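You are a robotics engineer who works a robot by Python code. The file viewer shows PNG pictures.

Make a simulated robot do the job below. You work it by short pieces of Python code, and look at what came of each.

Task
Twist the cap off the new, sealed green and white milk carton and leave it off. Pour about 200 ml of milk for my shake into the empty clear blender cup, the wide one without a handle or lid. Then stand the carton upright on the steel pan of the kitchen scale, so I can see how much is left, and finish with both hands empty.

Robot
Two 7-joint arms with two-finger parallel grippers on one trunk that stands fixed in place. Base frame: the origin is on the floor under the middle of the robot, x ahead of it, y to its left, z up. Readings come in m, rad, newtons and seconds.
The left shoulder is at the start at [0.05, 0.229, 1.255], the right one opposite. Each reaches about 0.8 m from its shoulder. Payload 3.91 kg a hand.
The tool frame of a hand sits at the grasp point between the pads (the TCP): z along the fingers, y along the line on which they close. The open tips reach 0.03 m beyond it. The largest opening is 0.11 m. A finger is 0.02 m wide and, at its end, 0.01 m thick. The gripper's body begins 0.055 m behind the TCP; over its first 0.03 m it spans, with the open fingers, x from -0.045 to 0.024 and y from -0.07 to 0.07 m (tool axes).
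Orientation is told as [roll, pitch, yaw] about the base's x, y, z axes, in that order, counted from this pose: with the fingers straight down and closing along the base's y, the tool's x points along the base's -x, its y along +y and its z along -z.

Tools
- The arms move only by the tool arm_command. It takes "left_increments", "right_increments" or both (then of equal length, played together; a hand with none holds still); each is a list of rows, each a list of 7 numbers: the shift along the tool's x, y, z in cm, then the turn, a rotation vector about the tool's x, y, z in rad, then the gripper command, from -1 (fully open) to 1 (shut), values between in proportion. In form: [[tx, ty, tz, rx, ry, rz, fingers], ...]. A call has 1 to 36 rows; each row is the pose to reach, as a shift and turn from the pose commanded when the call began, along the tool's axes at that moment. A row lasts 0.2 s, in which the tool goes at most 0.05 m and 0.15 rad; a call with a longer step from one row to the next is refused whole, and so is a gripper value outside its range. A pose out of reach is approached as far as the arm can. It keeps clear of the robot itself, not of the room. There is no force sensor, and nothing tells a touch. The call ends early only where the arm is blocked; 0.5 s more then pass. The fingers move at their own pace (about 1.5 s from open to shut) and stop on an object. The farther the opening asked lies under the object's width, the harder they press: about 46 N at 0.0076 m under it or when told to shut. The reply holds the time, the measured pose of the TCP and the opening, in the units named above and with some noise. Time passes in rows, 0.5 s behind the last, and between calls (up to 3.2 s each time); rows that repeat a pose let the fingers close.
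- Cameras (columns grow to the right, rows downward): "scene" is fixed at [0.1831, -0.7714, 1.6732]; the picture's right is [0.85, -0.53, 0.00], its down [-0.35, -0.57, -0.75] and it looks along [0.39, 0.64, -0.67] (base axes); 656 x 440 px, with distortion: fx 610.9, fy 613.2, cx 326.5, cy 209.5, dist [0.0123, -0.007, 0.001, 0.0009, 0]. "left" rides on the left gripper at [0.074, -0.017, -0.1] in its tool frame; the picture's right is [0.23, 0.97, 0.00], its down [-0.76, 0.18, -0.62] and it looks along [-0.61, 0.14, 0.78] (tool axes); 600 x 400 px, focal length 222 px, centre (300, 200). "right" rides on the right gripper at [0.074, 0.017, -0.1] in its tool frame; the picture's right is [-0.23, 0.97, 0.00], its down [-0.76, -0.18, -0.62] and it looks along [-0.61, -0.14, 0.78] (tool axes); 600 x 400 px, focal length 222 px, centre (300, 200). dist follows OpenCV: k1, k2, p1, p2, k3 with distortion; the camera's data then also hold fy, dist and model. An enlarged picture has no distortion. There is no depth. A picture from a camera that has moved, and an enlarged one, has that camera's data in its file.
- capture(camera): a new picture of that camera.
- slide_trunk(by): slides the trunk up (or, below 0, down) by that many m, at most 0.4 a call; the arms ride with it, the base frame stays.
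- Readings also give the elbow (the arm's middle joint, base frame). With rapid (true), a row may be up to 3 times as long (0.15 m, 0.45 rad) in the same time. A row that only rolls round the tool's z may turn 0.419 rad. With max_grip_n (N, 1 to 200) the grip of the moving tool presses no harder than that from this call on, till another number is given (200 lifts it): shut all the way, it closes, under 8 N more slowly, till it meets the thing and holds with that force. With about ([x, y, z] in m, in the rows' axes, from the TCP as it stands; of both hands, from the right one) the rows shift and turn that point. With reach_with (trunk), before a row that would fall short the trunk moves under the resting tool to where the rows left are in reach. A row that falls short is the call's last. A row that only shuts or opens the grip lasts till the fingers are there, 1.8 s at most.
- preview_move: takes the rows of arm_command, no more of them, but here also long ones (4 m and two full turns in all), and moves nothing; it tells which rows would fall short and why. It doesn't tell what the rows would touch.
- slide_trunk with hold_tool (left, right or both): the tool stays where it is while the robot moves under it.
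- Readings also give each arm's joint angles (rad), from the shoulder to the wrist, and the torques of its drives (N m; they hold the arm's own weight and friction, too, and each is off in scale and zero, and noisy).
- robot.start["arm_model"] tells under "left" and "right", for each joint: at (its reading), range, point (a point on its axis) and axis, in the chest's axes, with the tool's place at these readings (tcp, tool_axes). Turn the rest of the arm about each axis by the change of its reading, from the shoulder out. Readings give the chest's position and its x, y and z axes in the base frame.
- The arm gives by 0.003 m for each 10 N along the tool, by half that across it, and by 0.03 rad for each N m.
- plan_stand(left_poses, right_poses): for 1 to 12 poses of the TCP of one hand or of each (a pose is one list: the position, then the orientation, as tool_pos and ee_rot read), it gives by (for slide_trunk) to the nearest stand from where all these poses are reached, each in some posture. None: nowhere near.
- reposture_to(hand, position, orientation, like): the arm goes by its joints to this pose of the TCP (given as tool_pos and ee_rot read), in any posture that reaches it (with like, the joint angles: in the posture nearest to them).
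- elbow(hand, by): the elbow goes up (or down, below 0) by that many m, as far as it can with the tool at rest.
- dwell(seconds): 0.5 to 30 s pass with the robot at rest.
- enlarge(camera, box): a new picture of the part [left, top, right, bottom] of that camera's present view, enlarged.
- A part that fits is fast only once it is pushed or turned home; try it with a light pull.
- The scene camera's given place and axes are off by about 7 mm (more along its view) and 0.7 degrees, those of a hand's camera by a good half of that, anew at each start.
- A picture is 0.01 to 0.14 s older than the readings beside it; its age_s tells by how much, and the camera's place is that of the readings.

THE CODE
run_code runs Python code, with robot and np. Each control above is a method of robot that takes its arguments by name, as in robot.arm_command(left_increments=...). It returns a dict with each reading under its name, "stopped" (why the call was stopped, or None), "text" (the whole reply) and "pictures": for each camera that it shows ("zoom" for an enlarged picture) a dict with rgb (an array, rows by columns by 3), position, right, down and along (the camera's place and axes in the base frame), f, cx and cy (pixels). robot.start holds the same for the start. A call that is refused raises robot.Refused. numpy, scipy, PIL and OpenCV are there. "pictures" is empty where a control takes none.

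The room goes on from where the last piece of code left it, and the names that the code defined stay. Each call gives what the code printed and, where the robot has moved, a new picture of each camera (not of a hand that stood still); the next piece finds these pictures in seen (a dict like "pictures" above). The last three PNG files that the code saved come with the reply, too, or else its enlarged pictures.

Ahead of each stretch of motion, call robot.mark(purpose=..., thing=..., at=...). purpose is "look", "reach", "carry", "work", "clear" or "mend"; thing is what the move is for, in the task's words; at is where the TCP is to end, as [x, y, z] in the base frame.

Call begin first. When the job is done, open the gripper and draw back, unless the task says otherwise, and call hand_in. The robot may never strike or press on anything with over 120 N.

Request:
begin()

```text
The code runs in /workdir/runs/start0.
clock: 0.0
left_tool_pos: [0.3481, -0.0576, 1.2775]
left_ee_rot: [-0.002, 0.001, 0.001]
left_opening: 0.1098
left_joint angles: [2.058, 0.084, -1.421, 1.548, -1.08, 1.752, -1.593]
left_joint torques: [11.05, 2.19, 5.02, -2.95, 0.06, -0.05, 0.0]
left_elbow: [0.3248, 0.2355, 1.4033]
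right_tool_pos: [0.3276, -0.3668, 1.285]
right_ee_rot: [-0.002, 0.0, 0.003]
right_opening: 0.11
right_joint angles: [0.047, 2.096, 0.363, 1.932, -0.927, 1.721, -2.644]
right_joint torques: [3.7, 6.75, 3.15, -3.64, 0.01, -0.01, -0.02]
right_elbow: [0.0584, -0.4942, 1.419]
trunk travel left (down, up): [-0.475, 0.028]
chest position: [0.0, 0.0009, 1.2549]
chest axes: [[1.0, 0.0, 0.0], [0.0, 1.0, 0.0], [0.0, 0.0, 1.0]]
at 0 s; pictures: scene, right, left
```

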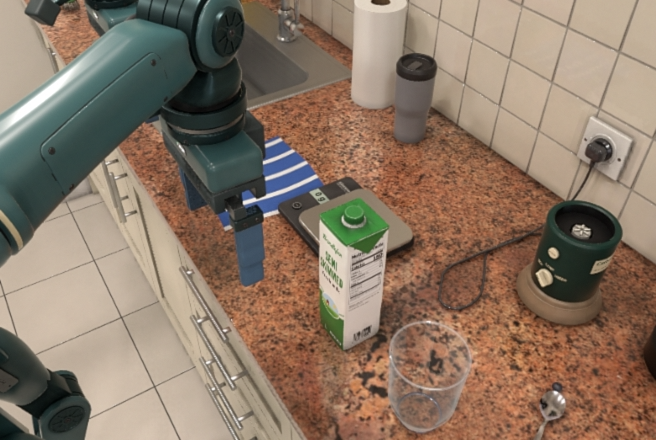

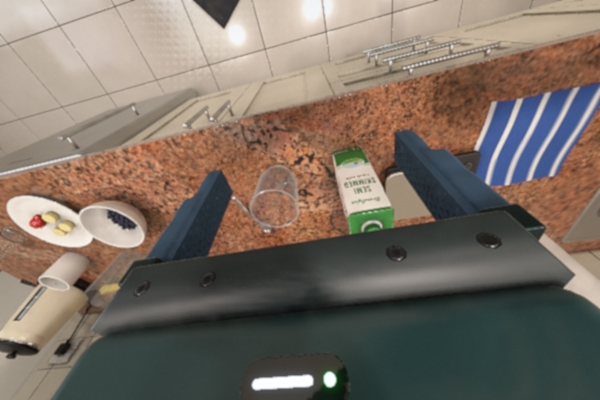

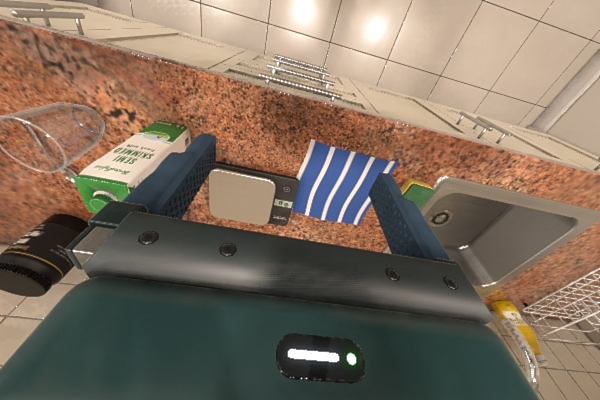

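```python
import numpy as np, cv2, json
from PIL import Image
print(robot.start.keys())
print(robot.start['text'])
for k,v in robot.start['pictures'].items():
    print(k,{a:b for a,b in v.items() if a!='rgb'})
print(robot.start['arm_model'])
z1=robot.enlarge(camera='scene',box=[290,170,450,360])
z2=robot.enlarge(camera='scene',box=[360,300,500,440])
z3=robot.enlarge(camera='scene',box=[260,160,430,280])
for z in (z1,z2,z3):
    print({a:b for a,b in z['pictures']['zoom'].items() if a!='rgb'}, z['pictures']['zoom']['rgb'].shape)
```

```text
dict_keys(['stopped', 'text', 'clock', 'left_tool_pos', 'left_ee_rot', 'left_opening', 'left_joint angles', 'left_joint torques', 'left_elbow', 'right_tool_pos', 'right_ee_rot', 'right_opening', 'right_joint angles', 'right_joint torques', 'right_elbow', 'trunk travel left (down, up)', 'chest position', 'chest axes', 'pictures', 'arm_model'])
clock: 0.0
left_tool_pos: [0.3481, -0.0576, 1.2775]
left_ee_rot: [-0.002, 0.001, 0.001]
left_opening: 0.1098
left_joint angles: [2.058, 0.084, -1.421, 1.548, -1.08, 1.752, -1.593]
left_joint torques: [11.05, 2.19, 5.02, -2.95, 0.06, -0.05, 0.0]
left_elbow: [0.3248, 0.2355, 1.4033]
right_tool_pos: [0.3276, -0.3668, 1.285]
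right_ee_rot: [-0.002, 0.0, 0.003]
right_opening: 0.11
right_joint angles: [0.047, 2.096, 0.363, 1.932, -0.927, 1.721, -2.644]
right_joint torques: [3.7, 6.75, 3.15, -3.64, 0.01, -0.01, -0.02]
right_elbow: [0.0584, -0.4942, 1.419]
trunk travel left (down, up): [-0.475, 0.028]
chest position: [0.0, 0.0009, 1.2549]
chest axes: [[1.0, 0.0, 0.0], [0.0, 1.0, 0.0], [0.0, 0.0, 1.0]]
scene {'position': array([ 0.1831, -0.7714,  1.6732]), 'right': array([ 0.851 , -0.5252,  0.    ]), 'down': array([-0.3495, -0.5662, -0.7465]), 'along': array([ 0.3921,  0.6352, -0.6654]), 'f': 610.9, 'cx': 326.5, 'cy': 209.5, 'fy': 613.2, 'dist': array([ 0.0123, -0.007 ,  0.001 ,  0.0009,  0.    ]), 'model': 'radial', 'age_s': 0.022}
right {'position': array([ 0.2538, -0.3495,  1.3852]), 'right': array([0.2269, 0.9739, 0.0016]), 'down': array([ 0.7604, -0.1782,  0.6246]), 'along': array([ 0.6085, -0.1404, -0.781 ]), 'f': 221.8, 'cx': 300.0, 'cy': 200.0, 'age_s': 0.043}
left {'position': array([ 0.274 , -0.0758,  1.377 ]), 'right': array([-0.2299,  0.9732, -0.0014]), 'down': array([0.7613, 0.1808, 0.6228]), 'along': array([ 0.6063,  0.1421, -0.7825]), 'f': 221.8, 'cx': 300.0, 'cy': 200.0, 'age_s': 0.025}
{'left': {'at': [2.05827, 0.08343, -1.42105, 1.54828, -1.08001, 1.75179, -1.59279], 'range': [[-1.15192, 2.96706], [-0.40143, 2.56563], [-2.56563, 2.56563], [0.03491, 2.51327], [-2.86234, 2.86234], [-2.00713, 2.00713], [-3.00197, 3.00197]], 'point': [[0.05, 0.1646, 0.0], [0.05, 0.229, 0.0], [0.1319, 0.2368, 0.0434], [0.323, 0.2351, 0.1481], [0.3428, 0.1428, 0.1747], [0.3474, -0.0577, 0.2116], [0.3474, -0.0578, 0.1566]], 'axis': [[0.0, -1.0, 0.0], [-0.4684, 0.0, 0.8835], [-0.8805, -0.0834, -0.4667], [0.4741, -0.1486, -0.8678], [-0.0227, 0.9833, -0.1808], [0.9997, 0.023, -0.0008], [0.0008, 0.0009, 1.0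]], 'slides': [False, False, False, False, False, False, False], 'tcp': [0.3473, -0.0579, 0.0216], 'tool_axes': [[-1.0, -0.0009, 0.0008], [-0.0009, 1.0, -0.0009], [-0.0008, -0.0009, -1.0]]}, 'right': {'at': [0.04712, 2.09684, 0.36303, 1.9326, -0.9266, 1.72142, -2.64365], 'range': [[-1.15192, 2.96706], [-0.40143, 2.56563], [-2.56563, 2.56563], [0.03491, 2.51327], [-2.86234, 2.86234], [-2.00713, 2.00713], [-3.00197, 3.00197]], 'point': [[0.05, -0.1646, 0.0], [0.05, -0.229, 0.0], [0.0478, -0.3094, 0.0466], [0.0611, -0.4935, 0.1625], [0.1505, -0.463, 0.1888], [0.3276, -0.3665, 0.2195], [0.3276, -0.3665, 0.1645]], 'axis': [[0.0, -1.0, 0.0], [-0.9989, 0.0, -0.0471], [-0.0237, -0.8648, 0.5016], [-0.3929, 0.4694, 0.7908], [0.8681, 0.473, 0.1505], [-0.4785, 0.8781, 0.0005], [0.0002, 0.0007, -1.0]], 'slides': [False, False, False, False, False, False, False], 'tcp': [0.3276, -0.3664, 0.0295], 'tool_axes': [[-1.0, -0.001, -0.0002], [-0.001, 1.0, 0.0007], [0.0002, 0.0007, -1.0]]}}
{'position': array([ 0.1831, -0.7714,  1.6732]), 'right': array([ 0.851 , -0.5252,  0.    ]), 'down': array([-0.3495, -0.5662, -0.7465]), 'along': array([ 0.3921,  0.6352, -0.6654]), 'f': 1433.6, 'cx': 226.0, 'cy': 92.3, 'age_s': 0.022} (444, 656, 3)
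{'position': array([ 0.1831, -0.7714,  1.6732]), 'right': array([ 0.851 , -0.5252,  0.    ]), 'down': array([-0.3495, -0.5662, -0.7465]), 'along': array([ 0.3921,  0.6352, -0.6654]), 'f': 1949.2, 'cx': -1.5, 'cy': -286.9, 'age_s': 0.022} (444, 656, 3)
{'position': array([ 0.1831, -0.7714,  1.6732]), 'right': array([ 0.851 , -0.5252,  0.    ]), 'down': array([-0.3495, -0.5662, -0.7465]), 'along': array([ 0.3921,  0.6352, -0.6654]), 'f': 2267.5, 'cx': 259.5, 'cy': 183.0, 'age_s': 0.022} (444, 656, 3)
at 0 s; pictures: 002_zoom.png, 003_zoom.png, 004_zoom.png
```

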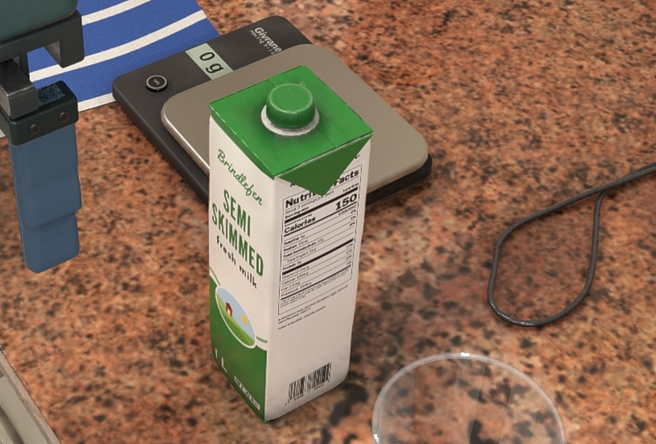

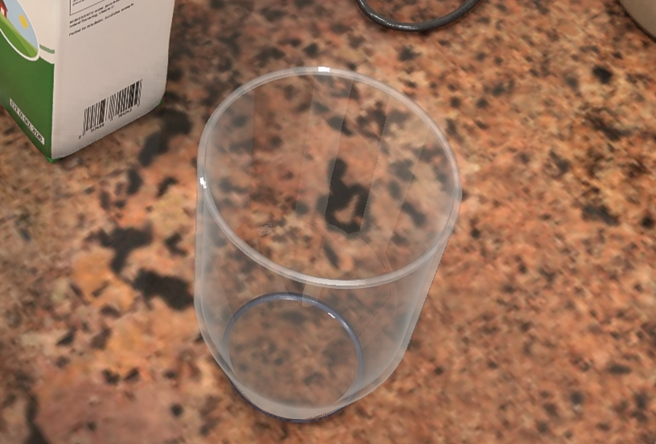

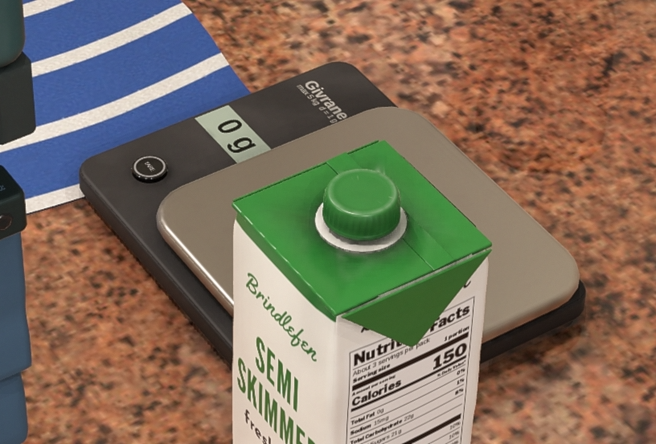

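```python
Z={'s1':z1['pictures']['zoom'],'s2':z2['pictures']['zoom'],'s3':z3['pictures']['zoom']}
Z['r1']=robot.enlarge(camera='right',box=[230,130,410,250])['pictures']['zoom']
Z['l1']=robot.enlarge(camera='left',box=[0,90,200,230])['pictures']['zoom']
Z['l2']=robot.enlarge(camera='left',box=[190,140,320,240])['pictures']['zoom']
for k in ('r1','l1','l2'):
    print({a:b for a,b in Z[k].items() if a!='rgb'}, Z[k]['rgb'].shape)
```

```text
{'position': array([ 0.2538, -0.3495,  1.3852]), 'right': array([0.2269, 0.9739, 0.0016]), 'down': array([ 0.7604, -0.1782,  0.6246]), 'along': array([ 0.6085, -0.1404, -0.781 ]), 'f': 739.5, 'cx': 233.3, 'cy': 233.3, 'age_s': 0.043} (400, 600, 3)
{'position': array([ 0.274 , -0.0758,  1.377 ]), 'right': array([-0.2299,  0.9732, -0.0014]), 'down': array([0.7613, 0.1808, 0.6228]), 'along': array([ 0.6063,  0.1421, -0.7825]), 'f': 633.9, 'cx': 857.1, 'cy': 314.3, 'age_s': 0.025} (400, 600, 3)
{'position': array([ 0.274 , -0.0758,  1.377 ]), 'right': array([-0.2299,  0.9732, -0.0014]), 'down': array([0.7613, 0.1808, 0.6228]), 'along': array([ 0.6063,  0.1421, -0.7825]), 'f': 887.4, 'cx': 480.0, 'cy': 240.0, 'age_s': 0.025} (400, 600, 3)
at 0 s; pictures: 005_zoom.png, 006_zoom.png, 007_zoom.png
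```

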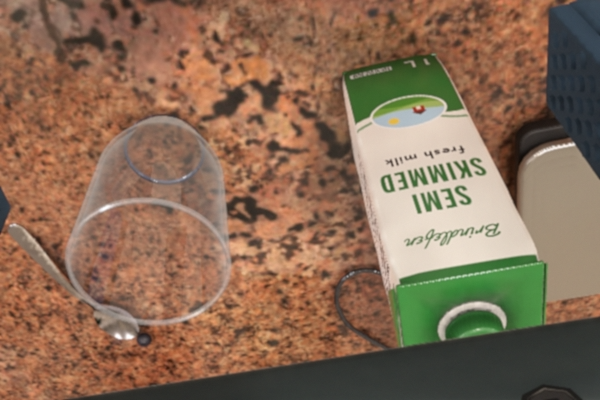

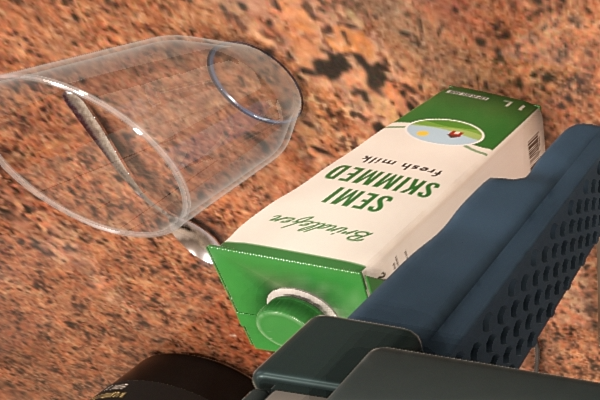

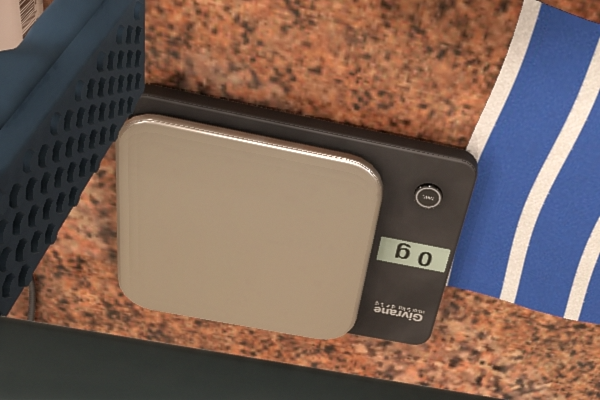

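```python
def ray(c,u,v):
    if 'dist' in c:
        K=np.array([[c['f'],0,c['cx']],[0,c['fy'],c['cy']],[0,0,1]])
        x,y=cv2.undistortPoints(np.array([[[u,v]]],float),K,np.array(c['dist']))[0,0]
    else:
        x,y=(u-c['cx'])/c['f'],(v-c['cy'])/c['f']
    d=x*np.array(c['right'])+y*np.array(c['down'])+np.array(c['along'])
    return np.array(c['position']),d/np.linalg.norm(d)
def tri(*obs):
    A=np.zeros((3,3));b=np.zeros(3);rs=[ray(*o) for o in obs]
    for p,d in rs:
        M=np.eye(3)-np.outer(d,d);A+=M;b+=M@p
    X=np.linalg.solve(A,b)
    return X,[float(np.linalg.norm(np.cross(X-p,d))) for p,d in rs]
def onz(c,u,v,z):
    p,d=ray(c,u,v);return p+d*(z-p[2])/d[2]
def proj(c,X):
    q=np.array(X)-c['position'];x=q@c['right']/(q@c['along']);y=q@c['down']/(q@c['along'])
    if 'dist' in c:
        k1,k2,p1,p2,k3=c['dist'];r2=x*x+y*y;s=1+k1*r2+k2*r2*r2
        x,y=x*s+2*p1*x*y+p2*(r2+2*x*x),y*s+p1*(r2+2*y*y)+2*p2*x*y
        return np.array([c['cx']+c['f']*x,c['cy']+c['fy']*y])
    return np.array([c['cx']+c['f']*x,c['cy']+c['f']*y])
np.set_printoptions(precision=4,suppress=True)
s1,s2,s3,r1,l1,l2=[Z[k] for k in('s1','s2','s3','r1','l1','l2')]
print('top front y-',tri((s3,336,318),(r1,396,285),(l1,208,246)))
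print('top front y+',tri((s3,233,201),(r1,544,263),(l1,365,268)))
print('top rear y-',tri((s3,492,247),(l1,252,346)))
print('bot front y-',tri((s1,268,421),(r1,343,73),(l1,445,88)))
print('bot front y+',tri((r1,435,54),(l1,540,107)))
print('cap top',tri((s3,362,193),(l1,284,324)))
print('cup bottom',tri((s2,293,357),(r1,163,151),(l1,253,83)))
print('cup top',tri((s2,330,177),(r1,149,262),(l1,90,156)))
print('tare',tri((s3,150,168),(l2,428,196)))
print('0',tri((s3,232,127),(l2,424,260)))
```

```text
top front y- (array([ 0.4908, -0.3274,  1.1347]), [0.0037348189093733635, 0.0037711351905786498, 0.0016154041670955693])
top front y+ (array([ 0.4898, -0.2617,  1.1358]), [0.0028117896807750235, 0.005268626994414934, 0.002886411057135465])
top rear y- (array([ 0.5524, -0.3271,  1.1343]), [0.0006886222825840683, 0.0006886222825839492])
bot front y- (array([ 0.4922, -0.3283,  0.9201]), [0.0054181008386268775, 0.003521671725772541, 0.0019033184487959563])
bot front y+ (array([ 0.4964, -0.2648,  0.9166]), [0.0015637751330318589, 0.0015637751330318636])
cap top (array([ 0.5193, -0.2938,  1.1483]), [0.0004477080108426969, 0.00044770801084246663])
cup bottom (array([ 0.5238, -0.4651,  0.9179]), [0.004673557938904831, 0.005180518971941818, 0.0012561812478552165])
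cup top (array([ 0.5243, -0.464 ,  1.0435]), [0.002110759244407846, 0.004634312698474244, 0.0027087552214916334])
tare (array([ 0.5772, -0.0364,  0.9458]), [0.0044619955532677405, 0.004461995553267783])
0 (array([ 0.6279, -0.0292,  0.9442]), [0.0042871255509993956, 0.004287125550999193])
at 0 s; pictures: none, as the robot has not moved
```

```python
def projN(c,X):
    q=np.asarray(X)-c['position'];w=q@c['along'];x=q@c['right']/w;y=q@c['down']/w
    if 'dist' in c:
        k1,k2,p1,p2,k3=c['dist'];r2=x*x+y*y;s=1+k1*r2+k2*r2*r2
        x,y=x*s+2*p1*x*y+p2*(r2+2*x*x),y*s+p1*(r2+2*y*y)+2*p2*x*y
        return np.stack([c['cx']+c['f']*x,c['cy']+c['fy']*y],-1)
    return np.stack([c['cx']+c['f']*x,c['cy']+c['f']*y],-1)
def rect(c,z=0.92,x0=0.30,x1=1.0,y0=-0.75,y1=0.25,res=0.001,grid=True):
    xs=np.arange(x1,x0,-res);ys=np.arange(y1,y0,-res)
    X,Y=np.meshgrid(xs,ys,indexing='ij')
    uv=projN(c,np.stack([X,Y,np.full_like(X,z)],-1)).astype(np.float32)
    im=cv2.remap(c['rgb'],uv[...,0],uv[...,1],cv2.INTER_CUBIC)
    if grid:
        for x in np.arange(np.ceil(x0*10)/10,x1,0.1):
            r=int((x1-x)/res);cv2.line(im,(0,r),(im.shape[1],r),(0,255,255),1);cv2.putText(im,'%.1f'%x,(2,r-2),0,0.45,(255,255,255),1)
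        for y in np.arange(np.ceil(y0*10)/10,y1,0.1):
            q=int((y1-y)/res);cv2.line(im,(q,0),(q,im.shape[0]),(0,255,255),1);cv2.putText(im,'%.1f'%y,(q+2,12),0,0.45,(255,255,255),1)
    return im
P0=robot.start['pictures']
for k in P0: Image.fromarray(rect(P0[k])).save('rect_%s.png'%k)
```

```text
at 0 s; pictures: rect_scene.png, rect_right.png, rect_left.png
```

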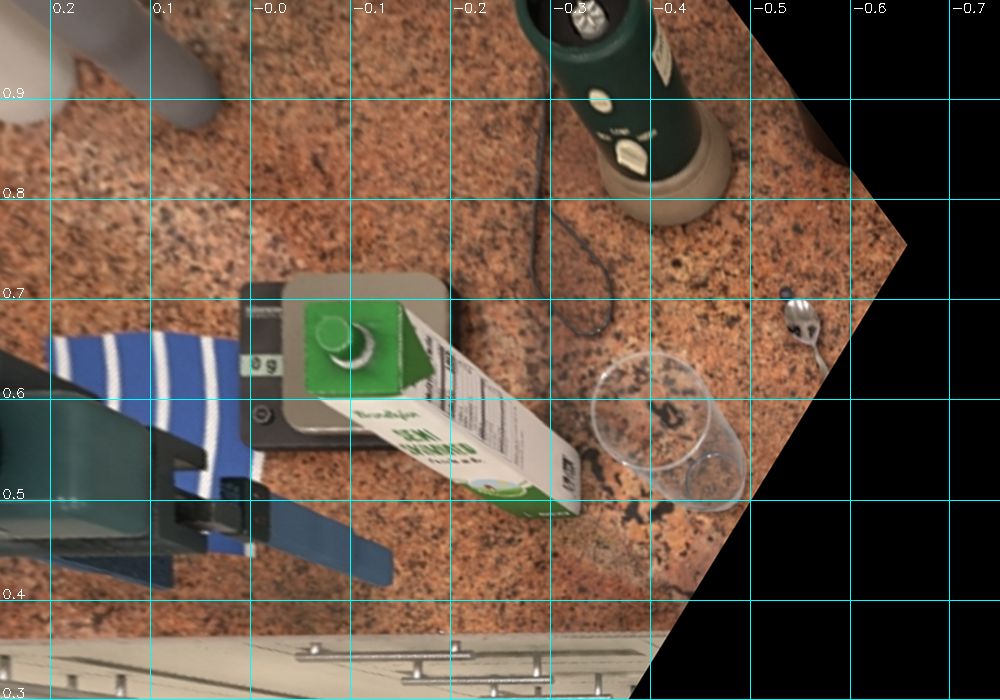

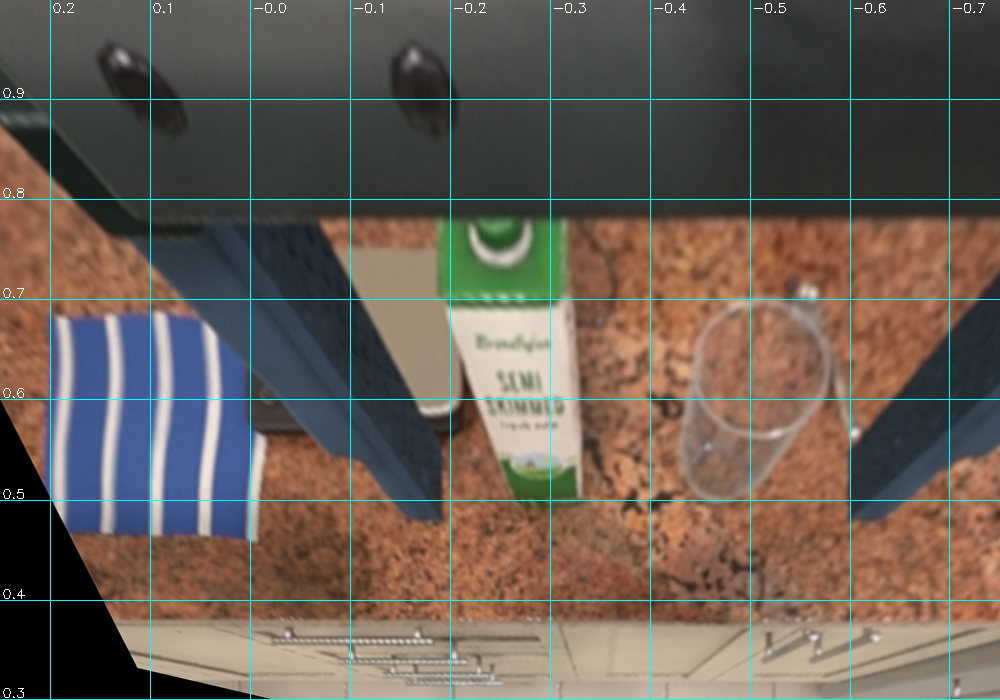

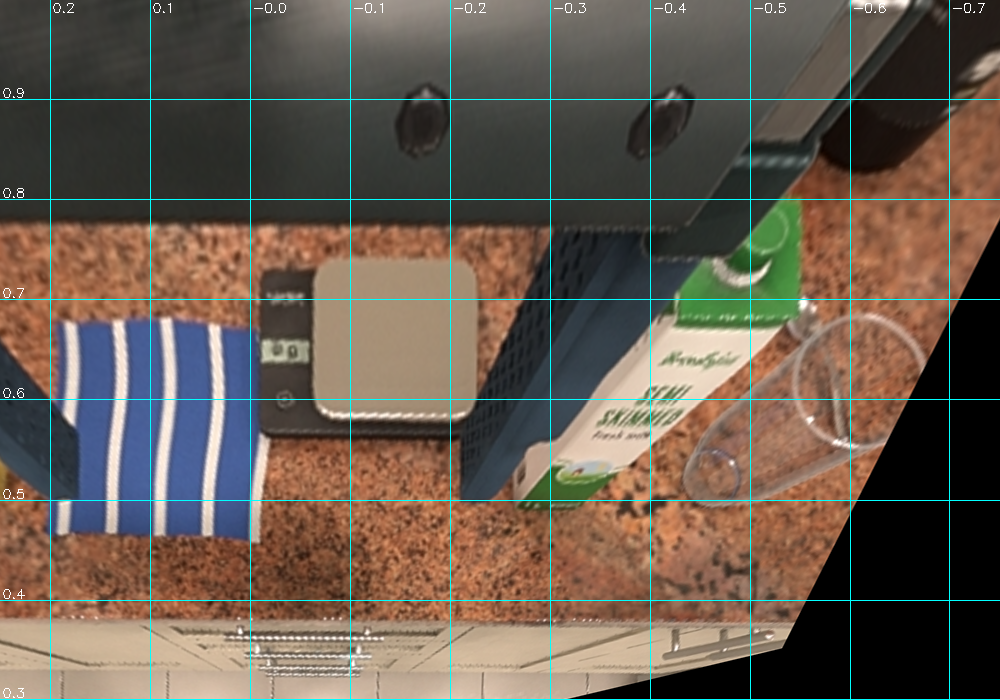

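```python
from scipy.spatial.transform import Rotation as Rot
from scipy.optimize import least_squares
def tiles(cam,boxes):
    out=[]
    for b in boxes:
        p=dict(robot.enlarge(camera=cam,box=list(map(int,b)))['pictures']['zoom']);p['cam']=cam;out.append(p)
    return out
for k in Z: Z[k]['cam']={'s':'scene','r':'right','l':'left'}[k[0]]
T0={}
T0['scene']=tiles('scene',[[x,y,x+240,y+160] for x in (180,400) for y in (130,280)])
T0['right']=tiles('right',[[x,y,x+210,y+140] for x,y in ((190,100),(380,50))])
T0['left']=tiles('left',[[x,y,x+210,y+140] for x,y in ((0,20),(0,100),(190,70),(200,130))])
def mosaic(ts,**kw):
    im=None
    for t in ts:
        r=rect(t,grid=False,**kw)
        m=cv2.erode((r.sum(-1)>0).astype(np.uint8),np.ones((7,7),np.uint8))>0
        if im is None: im=np.zeros_like(r);src=-np.ones(r.shape[:2],int)
        im[m]=r[m]
    return im
kw=dict(z=0.92,x0=0.36,x1=0.80,y0=-0.62,y1=0.22,res=0.001)
M={k:mosaic(T0[k],**kw) for k in T0}
Image.fromarray(np.vstack([M[k] for k in M])).save('mos.png')
```

```text
at 0 s; pictures: mos.png
```

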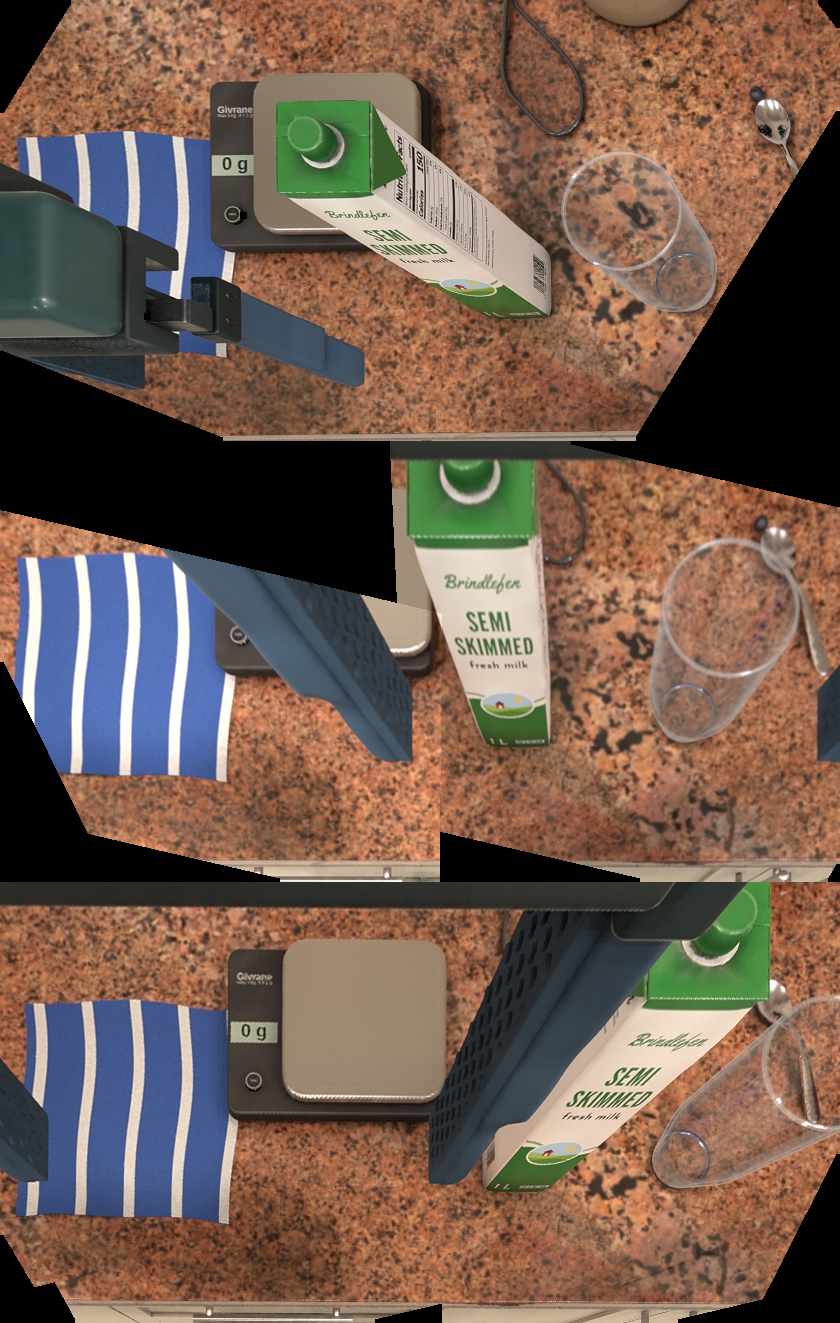

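```python
def hp(im):
    g=cv2.cvtColor(im,cv2.COLOR_RGB2GRAY).astype(np.float32)
    return cv2.GaussianBlur(g,(0,0),1.0)-cv2.GaussianBlur(g,(0,0),8)
def granite(im):
    f=cv2.GaussianBlur(im,(0,0),4).astype(np.float32)
    r,g,b=f[...,0],f[...,1],f[...,2]
    return (r>g*1.25)&(r>b*1.5)&(r>70)&(im.sum(-1)>0)
def match(A,B,kw,h=16,S=28,step=20,thr=0.72):
    a,b=hp(A),hp(B);ga,gb=granite(A),granite(B);out=[]
    H,W=a.shape
    for r in range(h+2,H-h-2,step):
        for c in range(h+2,W-h-2,step):
            if ga[r-h:r+h+1,c-h:c+h+1].mean()<0.85 or (A[r-h:r+h+1,c-h:c+h+1].sum(-1)==0).any(): continue
            r0,r1_,c0,c1=max(0,r-h-S),min(H,r+h+S+1),max(0,c-h-S),min(W,c+h+S+1)
            R=cv2.matchTemplate(b[r0:r1_,c0:c1],a[r-h:r+h+1,c-h:c+h+1],cv2.TM_CCOEFF_NORMED)
            _,mx,_,(j,i)=cv2.minMaxLoc(R)
            if mx<thr or i in(0,R.shape[0]-1) or j in (0,R.shape[1]-1): continue
            di=0.5*(R[i-1,j]-R[i+1,j])/(R[i-1,j]-2*R[i,j]+R[i+1,j]);dj=0.5*(R[i,j-1]-R[i,j+1])/(R[i,j-1]-2*R[i,j]+R[i,j+1])
            rb,cb=r0+i+di+h,c0+j+dj+h
            if gb[int(rb)-h:int(rb)+h+1,int(cb)-h:int(cb)+h+1].mean()<0.8: continue
            out.append(([kw['x1']-r*kw['res'],kw['y1']-c*kw['res'],kw['z']],[kw['x1']-rb*kw['res'],kw['y1']-cb*kw['res'],kw['z']]))
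    return np.array(out)
def camR(c): return np.stack([c['right'],c['down'],c['along']],1)
for k in P0: P0[k]=dict(P0[k]);P0[k]['cam']=k
PL=[] # plane matches: (camA, dirsA(cam frame), camB, dirsB)
def addmatch(cA,MA,cB,MB,kw,**k):
    m=match(MA,MB,kw,**k)
    if len(m)==0: print('none');return
    print(cA['cam'],cB['cam'],len(m),(m[:,1]-m[:,0]).mean(0),(m[:,1]-m[:,0]).std(0))
    PL.append((cA,(m[:,0]-cA['position'])@camR(cA),cB,(m[:,1]-cB['position'])@camR(cB)))
for a,b in(('scene','right'),('scene','left'),('right','left')):
    addmatch(P0[a],M[a],P0[b],M[b],kw)
Z['sf']=tiles('scene',[[170,150,290,300]])[0]
Z['scap']=tiles('scene',[[305,190,405,260]])[0]
Z['sbot']=tiles('scene',[[300,290,400,360]])[0]
```

```text
scene right 155 [0.0125 0.001  0.    ] [0.0021 0.001  0.    ]
scene left 161 [0.0107 0.0018 0.    ] [0.0039 0.0046 0.    ]
right left 165 [-0.0027  0.0031  0.    ] [0.0019 0.0037 0.    ]
at 0 s; pictures: 018_zoom.png, 019_zoom.png, 020_zoom.png
```

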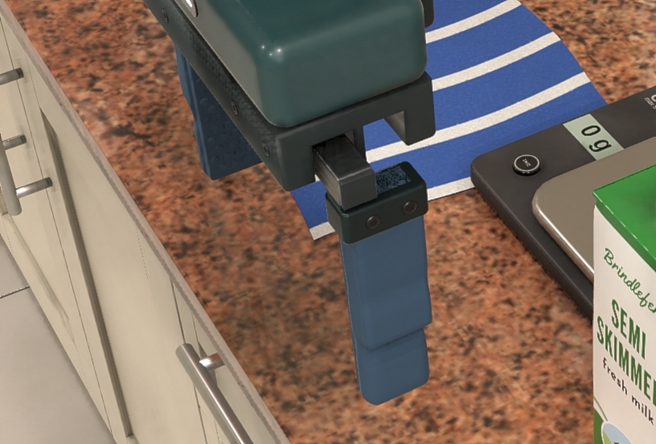

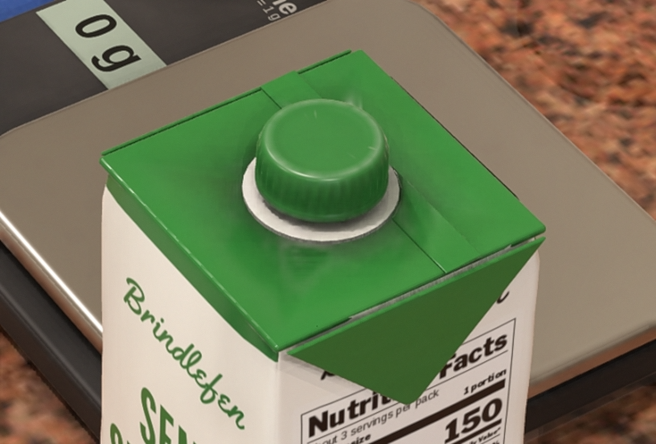

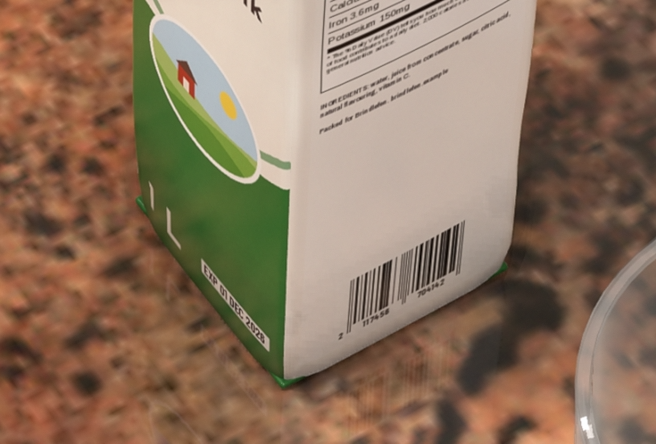

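```python
CI={'scene':0,'right':1,'left':2}
def corr(c,x):
    e=x[6*CI[c['cam']]:6*CI[c['cam']]+6];R=camR(c)
    U,_,Vt=np.linalg.svd(R);R=U@Vt
    R2=R@Rot.from_rotvec(e[3:]).as_matrix();d=dict(c)
    d['position']=np.array(c['position'])+R@e[:3];d['right'],d['down'],d['along']=R2.T
    return d
PT=[[(Z['scap'],277,347),(r1,396,285),(l1,208,246)],
    [(Z['scap'],101,157),(r1,544,263),(l1,365,268)],
    [(Z['scap'],545,233),(l1,252,346)],
    [(Z['scap'],322,137),(l1,284,324)],
    [(s3,150,168),(l2,428,196)],[(s3,232,127),(l2,424,260)]]
KN=[((Z['sf'],402,396),np.array([0.3276,-0.4318,1.255]),0.002)]
def resid(x):
    r=[];zc=x[18]
    for cA,dA,cB,dB in PL:
        o=[]
        for c,d in((cA,dA),(cB,dB)):
            c=corr(c,x);D=d@camR(c).T;o.append(c['position']+D*((zc-c['position'][2])/D[:,2])[:,None])
        r.append(((o[0]-o[1])[:,:2]/0.0015).ravel())
    for obs in PT:
        oo=[(corr(c,x),u,v) for c,u,v in obs];X,_=tri(*oo)
        for o in oo:
            p,d=ray(*o);r.append(np.cross(X-p,d)/0.001)
    for (c,u,v),X,s in KN:
        p,d=ray(corr(c,x),u,v);r.append(np.cross(X-p,d)/s)
    r.append(x[0:6]/np.array([.004,.004,.007,.007,.007,.007]))
    r.append(x[6:12]/np.array([.0025,.0025,.004,.004,.004,.004]))
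    r.append(x[12:18]/np.array([.0025,.0025,.004,.004,.004,.004]))
    return np.concatenate(r)
def fit():
    global XC
    x0=np.zeros(19);x0[18]=0.92
    s=least_squares(resid,x0,loss='soft_l1',x_scale=0.005);XC=s.x
    print(XC[:18].reshape(3,6),XC[18],'rms',np.sqrt((s.fun**2).mean()))
    print('sd',np.sqrt(np.diag(np.linalg.inv(s.jac.T@s.jac))))
fit()
C=lambda c:corr(c,XC)
def T(*obs): return tri(*[(C(c),u,v) for c,u,v in obs])
for o in PT: print(T(*o))
print('bot front y-',T((Z['sbot'],284,386),(r1,343,73),(l1,445,88)))
print('cup bottom',T((s2,293,357),(r1,163,151),(l1,253,83)))
zc=XC[18]
print([onz(C(Z['sbot']),u,v,zc) for u,v in((284,386),(138,205),(506,270))])
```

```text
[[ 0.      0.0069  0.008   0.0062  0.0144  0.0054]
 [-0.0021  0.0007  0.0045  0.0062 -0.0005 -0.0001]
 [ 0.0015  0.0009 -0.0033 -0.0002  0.0002 -0.0048]] 0.9113414439442211 rms 0.18925299690429986
sd [0.0021 0.002  0.0066 0.0013 0.0026 0.0021 0.0023 0.0016 0.0031 0.0018
 0.0021 0.0024 0.0029 0.0017 0.0033 0.0016 0.002  0.0024 0.0042]
(array([ 0.4967, -0.3314,  1.1313]), [0.00015189794912535094, 0.0005877263926872129, 0.0004447144274131842])
(array([ 0.4972, -0.2655,  1.13  ]), [0.0007254498080992565, 0.001254810202497031, 0.0019708569119312926])
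(array([ 0.5607, -0.333 ,  1.1314]), [0.0002604185987828372, 0.00026041859878276393])
(array([ 0.5278, -0.2994,  1.1454]), [0.001576161561489922, 0.0015761615614901547])
(array([ 0.5947, -0.0325,  0.9303]), [4.9111936427482483e-05, 4.911193642738762e-05])
(array([ 0.6475, -0.0247,  0.9281]), [0.0004403257093877023, 0.00044032570938772113])
bot front y- (array([ 0.497 , -0.3316,  0.9151]), [0.0010496626633478812, 0.0014959711484309971, 0.0014370278024669594])
cup bottom (array([ 0.5283, -0.469 ,  0.9145]), [0.00026137081942105187, 0.0006212478063895288, 0.00040302167741501323])
[array([ 0.4979, -0.3305,  0.9113]), array([ 0.4972, -0.268 ,  0.9113]), array([ 0.561 , -0.3312,  0.9113])]
at 0 s; pictures: none, as the robot has not moved
```

```python
Z['cupT']=tiles('scene',[[375,312,485,398]])[0]
Z['cupB']=tiles('scene',[[375,365,485,440]])[0]
Z['cupR']=tiles('right',[[230,155,330,235]])[0]
```

```text
at 0 s; pictures: 021_zoom.png, 022_zoom.png, 023_zoom.png
```

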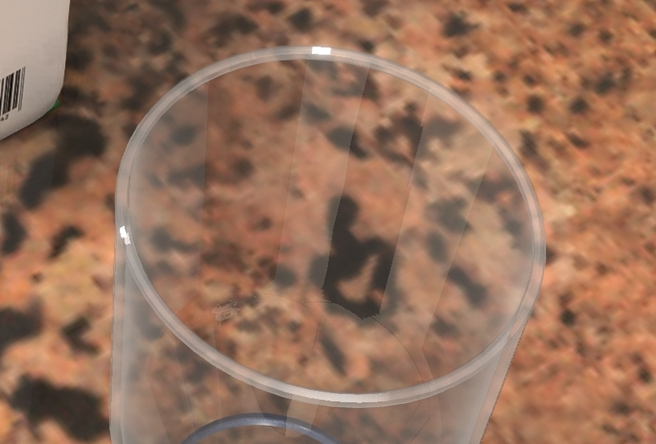

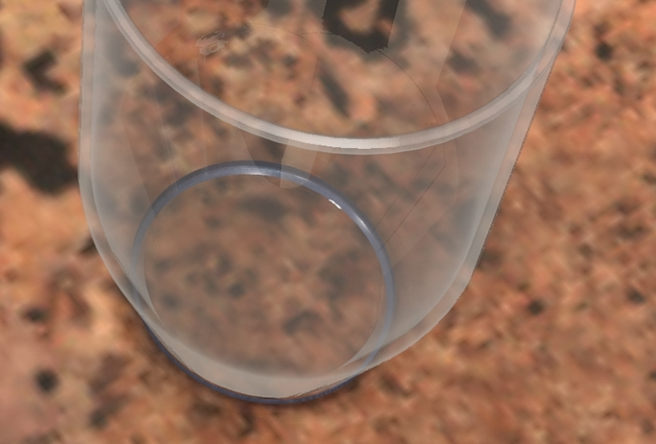

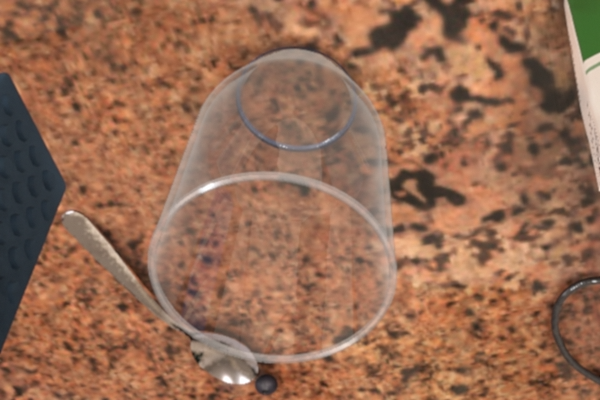

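```python
def circ_res(p,obs):
    r=[]
    for c,pts in obs:
        c=C(c)
        for u,v in pts:
            X=onz(c,u,v,p[2]);r.append(np.hypot(X[0]-p[0],X[1]-p[1])-p[3])
    return np.array(r)
rim=[(Z['cupT'],[(321,46),(116,195),(546,255),(355,407),(200,68),(460,95),(160,305),(490,360)]),
     (Z['cupR'],[(270,172),(148,262),(397,268),(280,363),(200,187),(350,196),(360,335)]),
     (l1,[(191,208),(135,236),(20,73),(137,128)])]
s=least_squares(circ_res,[0.528,-0.469,1.04,0.05],args=(rim,),loss='soft_l1',f_scale=0.0005);print(s.x,s.fun);RIM=s.x
foot=[(Z['cupB'],[(255,160),(132,265),(396,300),(275,405),(180,180),(350,205)]),(Z['cupR'],[(297,151),(236,100),(357,103),(297,46)]),(l1,[(207,57),(275,124)])]
s=least_squares(circ_res,[0.528,-0.469,0.915,0.03],args=(foot,),loss='soft_l1',f_scale=0.0005);print(s.x,s.fun);FOOT=s.x
# silhouette points: distance of ray to axis
def sil(c,pts,cx,cy):
    c=C(c);out=[]
    for u,v in pts:
        p,d=ray(c,u,v);t=-((p[:2]-[cx,cy])@d[:2])/(d[:2]@d[:2]);X=p+t*d
        out.append((np.hypot(X[0]-cx,X[1]-cy),X[2]))
    return np.array(out)
print(sil(Z['cupB'],[(82,10),(80,100),(79,175),(575,5),(540,100),(505,190),(470,275)],*RIM[:2]))
def circle(cx,cy,z,r,n=90):
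    a=np.linspace(0,2*np.pi,n);return np.stack([cx+r*np.cos(a),cy+r*np.sin(a),np.full(n,z)],-1)
def draw(c,curves,name,col=(0,255,0),sc=1):
    im=np.ascontiguousarray(c['rgb']).copy()
    if sc!=1: im=cv2.resize(im,None,fx=sc,fy=sc,interpolation=cv2.INTER_CUBIC)
    cc=C(c)
    for cu in curves:
        uv=(projN(cc,cu)+0.5)*sc-0.5
        cv2.polylines(im,[np.round(uv*16).astype(np.int32)],False,col,1,cv2.LINE_AA,4)
    Image.fromarray(im).save(name)
cx,cy=RIM[:2]
draw(Z['cupB'],[circle(*RIM),circle(*FOOT),circle(cx,cy,0.945,0.044)],'a.png',sc=1.5)
# pan
pc=[onz(C(l2),u,v,0.934) for u,v in((250,135),(118,220),(240,325),(371,250))];print(pc)
print([onz(C(s3),u,v,0.934) for u,v in((300,131),(500,182),(195,256),(530,319))])
```

```text
[ 0.5292 -0.4678  1.0443  0.0499] [-0.0001 -0.0002 -0.0001  0.0008  0.0002  0.0003 -0.0016 -0.0003  0.0004
 -0.0001  0.      0.0008 -0.0001  0.0006 -0.0016  0.0004 -0.0004  0.0003
 -0.0017]
[ 0.5289 -0.4682  0.9133  0.0302] [ 0.0005 -0.0007 -0.0001  0.0004 -0.0001 -0.0009  0.0002 -0.0007  0.0001
  0.0002  0.0003  0.0002]
[[0.0478 1.005 ]
 [0.0458 0.9715]
 [0.0439 0.9421]
 [0.0497 1.0477]
 [0.0481 1.013 ]
 [0.0461 0.9778]
 [0.0437 0.9421]]
[array([ 0.5735, -0.1434,  0.934 ]), array([ 0.6567, -0.2198,  0.934 ]), array([ 0.7314, -0.1383,  0.934 ]), array([ 0.643 , -0.0603,  0.934 ])]
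[array([ 0.6704, -0.0517,  0.934 ]), array([ 0.7317, -0.1358,  0.934 ]), array([ 0.5786, -0.1017,  0.934 ]), array([ 0.6861, -0.2189,  0.934 ])]
at 0 s; pictures: a.png
```

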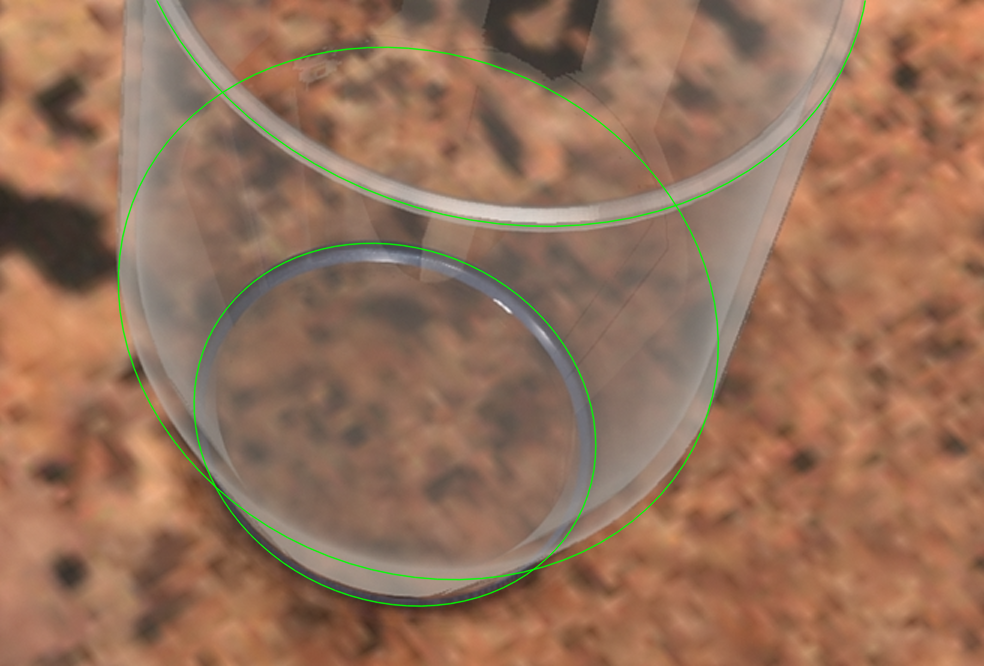

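```python
AM=robot.start['arm_model']
R0=np.diag([-1.,1,-1])
def rpy2R(r): return Rot.from_euler('xyz',r).as_matrix()@R0
def R2rpy(R): return Rot.from_matrix(R@R0.T).as_euler('xyz')
CH=np.array([0,0.0,1.255])
def fk(h,q,ch=None):
    m=AM[h];R=np.eye(3);t=np.zeros(3);pts=[]
    for i in range(7):
        p=np.array(m['point'][i]);a=np.array(m['axis'][i]);a=a/np.linalg.norm(a)
        pts.append(R@p+t)
        Ri=Rot.from_rotvec(a*(q[i]-m['at'][i])).as_matrix()
        t=t+R@(p-Ri@p);R=R@Ri
    ch=CH if ch is None else ch
    return R@np.array(m['tcp'])+t+ch,R@np.array(m['tool_axes']).T,np.array(pts)+ch
def ik(h,p,R,q0,w=0.01,ch=None):
    rg=np.array(AM[h]['range']);q0=np.clip(q0,rg[:,0]+1e-3,rg[:,1]-1e-3)
    def f(q):
        P,Q,_=fk(h,q,ch);return np.r_[(P-p)*5,Rot.from_matrix(Q@R.T).as_rotvec(),w*(q-q0)]
    s=least_squares(f,q0,bounds=(rg[:,0],rg[:,1]));return s.x,np.linalg.norm(s.fun[:6])
Rdn=np.array([[0,0,-1],[0,1,0],[1,0,0]],float).T   # camera below
Rup=np.array([[0,0,1],[0,-1,0],[1,0,0]],float).T   # camera on top
qR=np.array(robot.start['right_joint angles']);qL=np.array(robot.start['left_joint angles'])
for nm,Rg in(('up',Rup),('down',Rdn)):
    print(nm,R2rpy(Rg))
    for q0 in([0,0.5,0,1.8,0,0,1.5],[0,0.5,0,1.8,0,0,-1.5],[0,1.2,0,1.8,0,0,-1.5],[0,1.2,0,1.8,0,0,1.5]):
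        q,e=ik('right',np.array([0.529,-0.2995,1.03]),Rg,np.array(q0,float));print(q,round(e,4),fk('right',q)[2][3])
```

```text
solution.py:74: UserWarning: Gimbal lock detected. Setting third angle to zero since it is not possible to uniquely determine all angles.
up [3.1416 1.5708 0.    ]
[-0.0171 -0.0711  0.2855  1.9601  0.6821 -0.4651  2.4477] 0.0002 [ 0.0639 -0.2126  0.9451]
[-0.0508  0.5775 -0.1831  1.9603 -0.5622 -0.4028 -2.0473] 0.0001 [ 0.0564 -0.3952  0.9926]
[-0.026   0.6668 -0.2619  1.9604 -0.6694 -0.4575 -1.8631] 0.0002 [ 0.063  -0.4166  1.0078]
[-0.0371  0.0048  0.2297  1.9601  0.5967 -0.4168  2.5993] 0.0002 [ 0.058  -0.2351  0.9445]
down [ 0.     -1.5708  0.    ]
[-0.0574  0.5449 -0.1562  1.9604 -0.5132 -0.3854  1.0178] 0.0001 [ 0.0545 -0.387   0.9876]
[-0.0264 -0.0377  0.2606  1.9603  0.6471 -0.4433 -0.6296] 0.0002 [ 0.0612 -0.2225  0.9446]
[-0.0432  0.0326  0.2099  1.9602  0.5586 -0.401  -0.4805] 0.0002 [ 0.0562 -0.2433  0.9448]
[-0.0387  0.6257 -0.2243  1.9605 -0.6238 -0.4312  1.1972] 0.0002 [ 0.0597 -0.4069  1.0006]
at 0 s; pictures: none, as the robot has not moved
```

```python
import warnings;warnings.filterwarnings('ignore')
CMD={'left':[np.array(robot.start['left_tool_pos']),rpy2R(robot.start['left_ee_rot']),-1.0],
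     'right':[np.array(robot.start['right_tool_pos']),rpy2R(robot.start['right_ee_rot']),-1.0]}
def rows(h,path):
    p0,Q0,_=CMD[h];out=[];prev=np.zeros(3)
    for p,R,g in path:
        rv=Rot.from_matrix(Q0.T@R).as_rotvec();n=np.linalg.norm(rv)
        if n>1e-6:
            c=[rv*(1+2*np.pi*k/n) for k in(-1,0,1)];rv=min(c,key=lambda v:np.linalg.norm(v-prev))
        prev=rv
        out.append([*(Q0.T@(p-p0)*100),*rv,g])
    return [[float(round(v,5)) for v in r] for r in out]
def steps(h,path):
    P=[CMD[h]]+list(path)
    return max(np.linalg.norm(b[0]-a[0]) for a,b in zip(P,P[1:])),max(Rot.from_matrix(a[1].T@b[1]).magnitude() for a,b in zip(P,P[1:]))
def ease(n,a=0.2):
    t=(np.arange(n)+0.5)/n;v=np.minimum(1,np.minimum(t,1-t)/a+0.1);return np.cumsum(v)/v.sum()
pre=np.array([0.425,-0.2995,1.025])
qpre,e=ik('right',pre,Rup,np.array([-0.3,0.7,-0.2,2.1,-0.6,-0.4,-1.9]));print(qpre,e,fk('right',qpre)[2][3])
for s in np.linspace(0,1,11):
    p,R,pts=fk('right',qR+(qpre-qR)*s);print(round(s,1),p,'z',R[:,2],'x',R[:,0],'el',pts[3],'wr',pts[5])
```

```text
[-0.4668  0.5474 -0.0124  2.234  -0.785  -0.3542 -1.8951] 9.049119697994872e-05 [-0.0513 -0.3901  1.0095]
0.0 [ 0.3278 -0.3665  1.2844] z [ 0.0009  0.0016 -1.    ] x [-1.     -0.0008 -0.0009] el [ 0.0611 -0.4936  1.4173] wr [ 0.3277 -0.3668  1.4744]
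0.1 [ 0.3544 -0.3448  1.2389] z [ 0.0779  0.2547 -0.9639] x [-0.9946  0.0867 -0.0574] el [ 0.0695 -0.5156  1.3731] wr [ 0.3397 -0.3932  1.4221]
0.2 [ 0.3765 -0.3192  1.203 ] z [ 0.16    0.4851 -0.8597] x [-0.9749  0.2145 -0.0603] el [ 0.0732 -0.5306  1.3256] wr [ 0.3462 -0.4113  1.3663]
0.3 [ 0.3953 -0.2944  1.1764] z [ 0.2551  0.6671 -0.6999] x [-0.9339  0.3575  0.0003] el [ 0.0718 -0.5381  1.2765] wr [ 0.3469 -0.4211  1.3094]
0.4 [ 0.4117 -0.2743  1.1572] z [ 0.3677  0.7806 -0.5053] x [-0.8646  0.4871  0.1232] el [ 0.0654 -0.538   1.2273] wr [ 0.3418 -0.4226  1.2532]
0.5 [ 0.4259 -0.2617  1.1424] z [ 0.4968  0.8134 -0.3026] x [-0.7626  0.5756  0.2953] el [ 0.0541 -0.5303  1.1794] wr [ 0.3316 -0.4163  1.1999]
0.6 [ 0.4375 -0.2579  1.1283] z [ 0.6355  0.7627 -0.12  ] x [-0.6284  0.6012  0.4936] el [ 0.0384 -0.5151  1.1346] wr [ 0.3168 -0.4028  1.1512]
0.7 [ 0.4451 -0.2624  1.1115] z [0.7715 0.636  0.0163] x [-0.4693  0.5516  0.6896] el [ 0.019  -0.4929  1.0941] wr [ 0.2985 -0.3832  1.1084]
0.8 [ 0.4468 -0.2731  1.0892] z [0.8888 0.45   0.0868] x [-0.299   0.4259  0.854 ] el [-0.0032 -0.4641  1.0591] wr [ 0.278  -0.3586  1.0727]
0.9 [ 0.4407 -0.2868  1.0603] z [0.9701 0.2285 0.0811] x [-0.1358  0.235   0.9625] el [-0.027  -0.4296  1.0307] wr [ 0.2564 -0.3302  1.0449]
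1.0 [ 0.425  -0.2995  1.025 ] z [ 1.      0.     -0.0001] x [0.0001 0.     1.    ] el [-0.0513 -0.3901  1.0095] wr [ 0.235  -0.2995  1.025 ]
at 0 s; pictures: none, as the robot has not moved
```

```python
def handpts(op=0.11):
    P=[]
    for sy in(-1,1):
        for x in(-0.012,0.012):
            for z in(0.03,0.0,-0.05):
                P.append([x,sy*(op/2+0.012),z]);P.append([x,sy*(op/2),z])
        for x in(-0.045,0.024):
            for z in(-0.055,-0.085): P.append([x,sy*0.075,z])
        P.append([0.095,sy*0.04,-0.09])
    return np.array(P)
def boxd(X,lo,hi): return np.linalg.norm(np.maximum(0,np.maximum(lo-X,X-hi)),axis=-1)
cart=(np.array([0.494,-0.335,0.91]),np.array([0.564,-0.264,1.15]))
cupb=(np.array([0.479,-0.518,0.91]),np.array([0.579,-0.418,1.045]))
pre=np.array([0.395,-0.2995,1.03])
qpre,e=ik('right',pre,Rup,np.array([-0.5,0.65,-0.05,2.3,-0.85,-0.4,-1.85]));print(qpre,e,fk('right',qpre)[2][3])
path=[]
for s in ease(26):
    p,R,pts=fk('right',qR+(qpre-qR)*s);X=handpts()@R.T+p
    path.append((p,R,-1))
    print(round(s,2),p,round(boxd(X,*cart).min(),3),round(boxd(X,*cupb).min(),3),round(X[:,2].min(),3))
print(steps('right',path))
r=robot.preview_move(right_increments=rows('right',path));print(r['text']);print(r.keys())
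```

```text
[-0.5944  0.5518  0.0308  2.3135 -0.8944 -0.3505 -1.7904] 5.616672242586263e-05 [-0.081  -0.392   1.0253]
0.01 [ 0.3304 -0.3649  1.2796] 0.182 0.245 1.248
0.03 [ 0.3355 -0.3613  1.2703] 0.173 0.232 1.236
0.05 [ 0.3426 -0.3556  1.2568] 0.161 0.214 1.218
0.09 [ 0.3513 -0.3472  1.2398] 0.145 0.192 1.195
0.13 [ 0.3611 -0.3359  1.2202] 0.128 0.169 1.169
0.18 [ 0.3701 -0.3235  1.2019] 0.112 0.152 1.145
0.22 [ 0.3781 -0.311   1.1857] 0.098 0.141 1.124
0.27 [ 0.3853 -0.2986  1.1716] 0.087 0.139 1.106
0.32 [ 0.3918 -0.2869  1.1593] 0.078 0.13 1.09
0.36 [ 0.3976 -0.2761  1.1488] 0.07 0.119 1.077
0.41 [ 0.403  -0.2667  1.1398] 0.064 0.116 1.066
0.45 [ 0.4079 -0.2589  1.1321] 0.057 0.12 1.058
0.5 [ 0.4124 -0.2529  1.1253] 0.049 0.127 1.052
0.55 [ 0.4163 -0.2488  1.1191] 0.039 0.137 1.048
0.59 [ 0.4196 -0.2468  1.1131] 0.028 0.147 1.037
0.64 [ 0.4222 -0.2468  1.1071] 0.015 0.13 1.027
0.68 [ 0.424  -0.2489  1.1007] 0.01 0.115 1.018
0.73 [ 0.4247 -0.2527  1.0936] 0.01 0.101 1.01
0.78 [ 0.424  -0.2583  1.0856] 0.013 0.09 1.003
0.82 [ 0.4219 -0.2652  1.0766] 0.018 0.088 0.998
0.87 [ 0.418  -0.2733  1.0663] 0.026 0.096 0.993
0.91 [ 0.4124 -0.2818  1.0553] 0.038 0.081 0.99
0.95 [ 0.4065 -0.2888  1.0457] 0.05 0.074 0.988
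0.97 [ 0.4012 -0.2942  1.0381] 0.06 0.073 0.986
0.99 [ 0.3972 -0.2977  1.0327] 0.068 0.074 0.985
1.0 [ 0.395  -0.2995  1.03  ] 0.072 0.075 0.985
(np.float64(0.024665167802726252), 0.16233096972843297)
every row is in reach
dict_keys(['stopped', 'text', 'every row is in reach', 'pictures'])
at 0 s; pictures: scene
```

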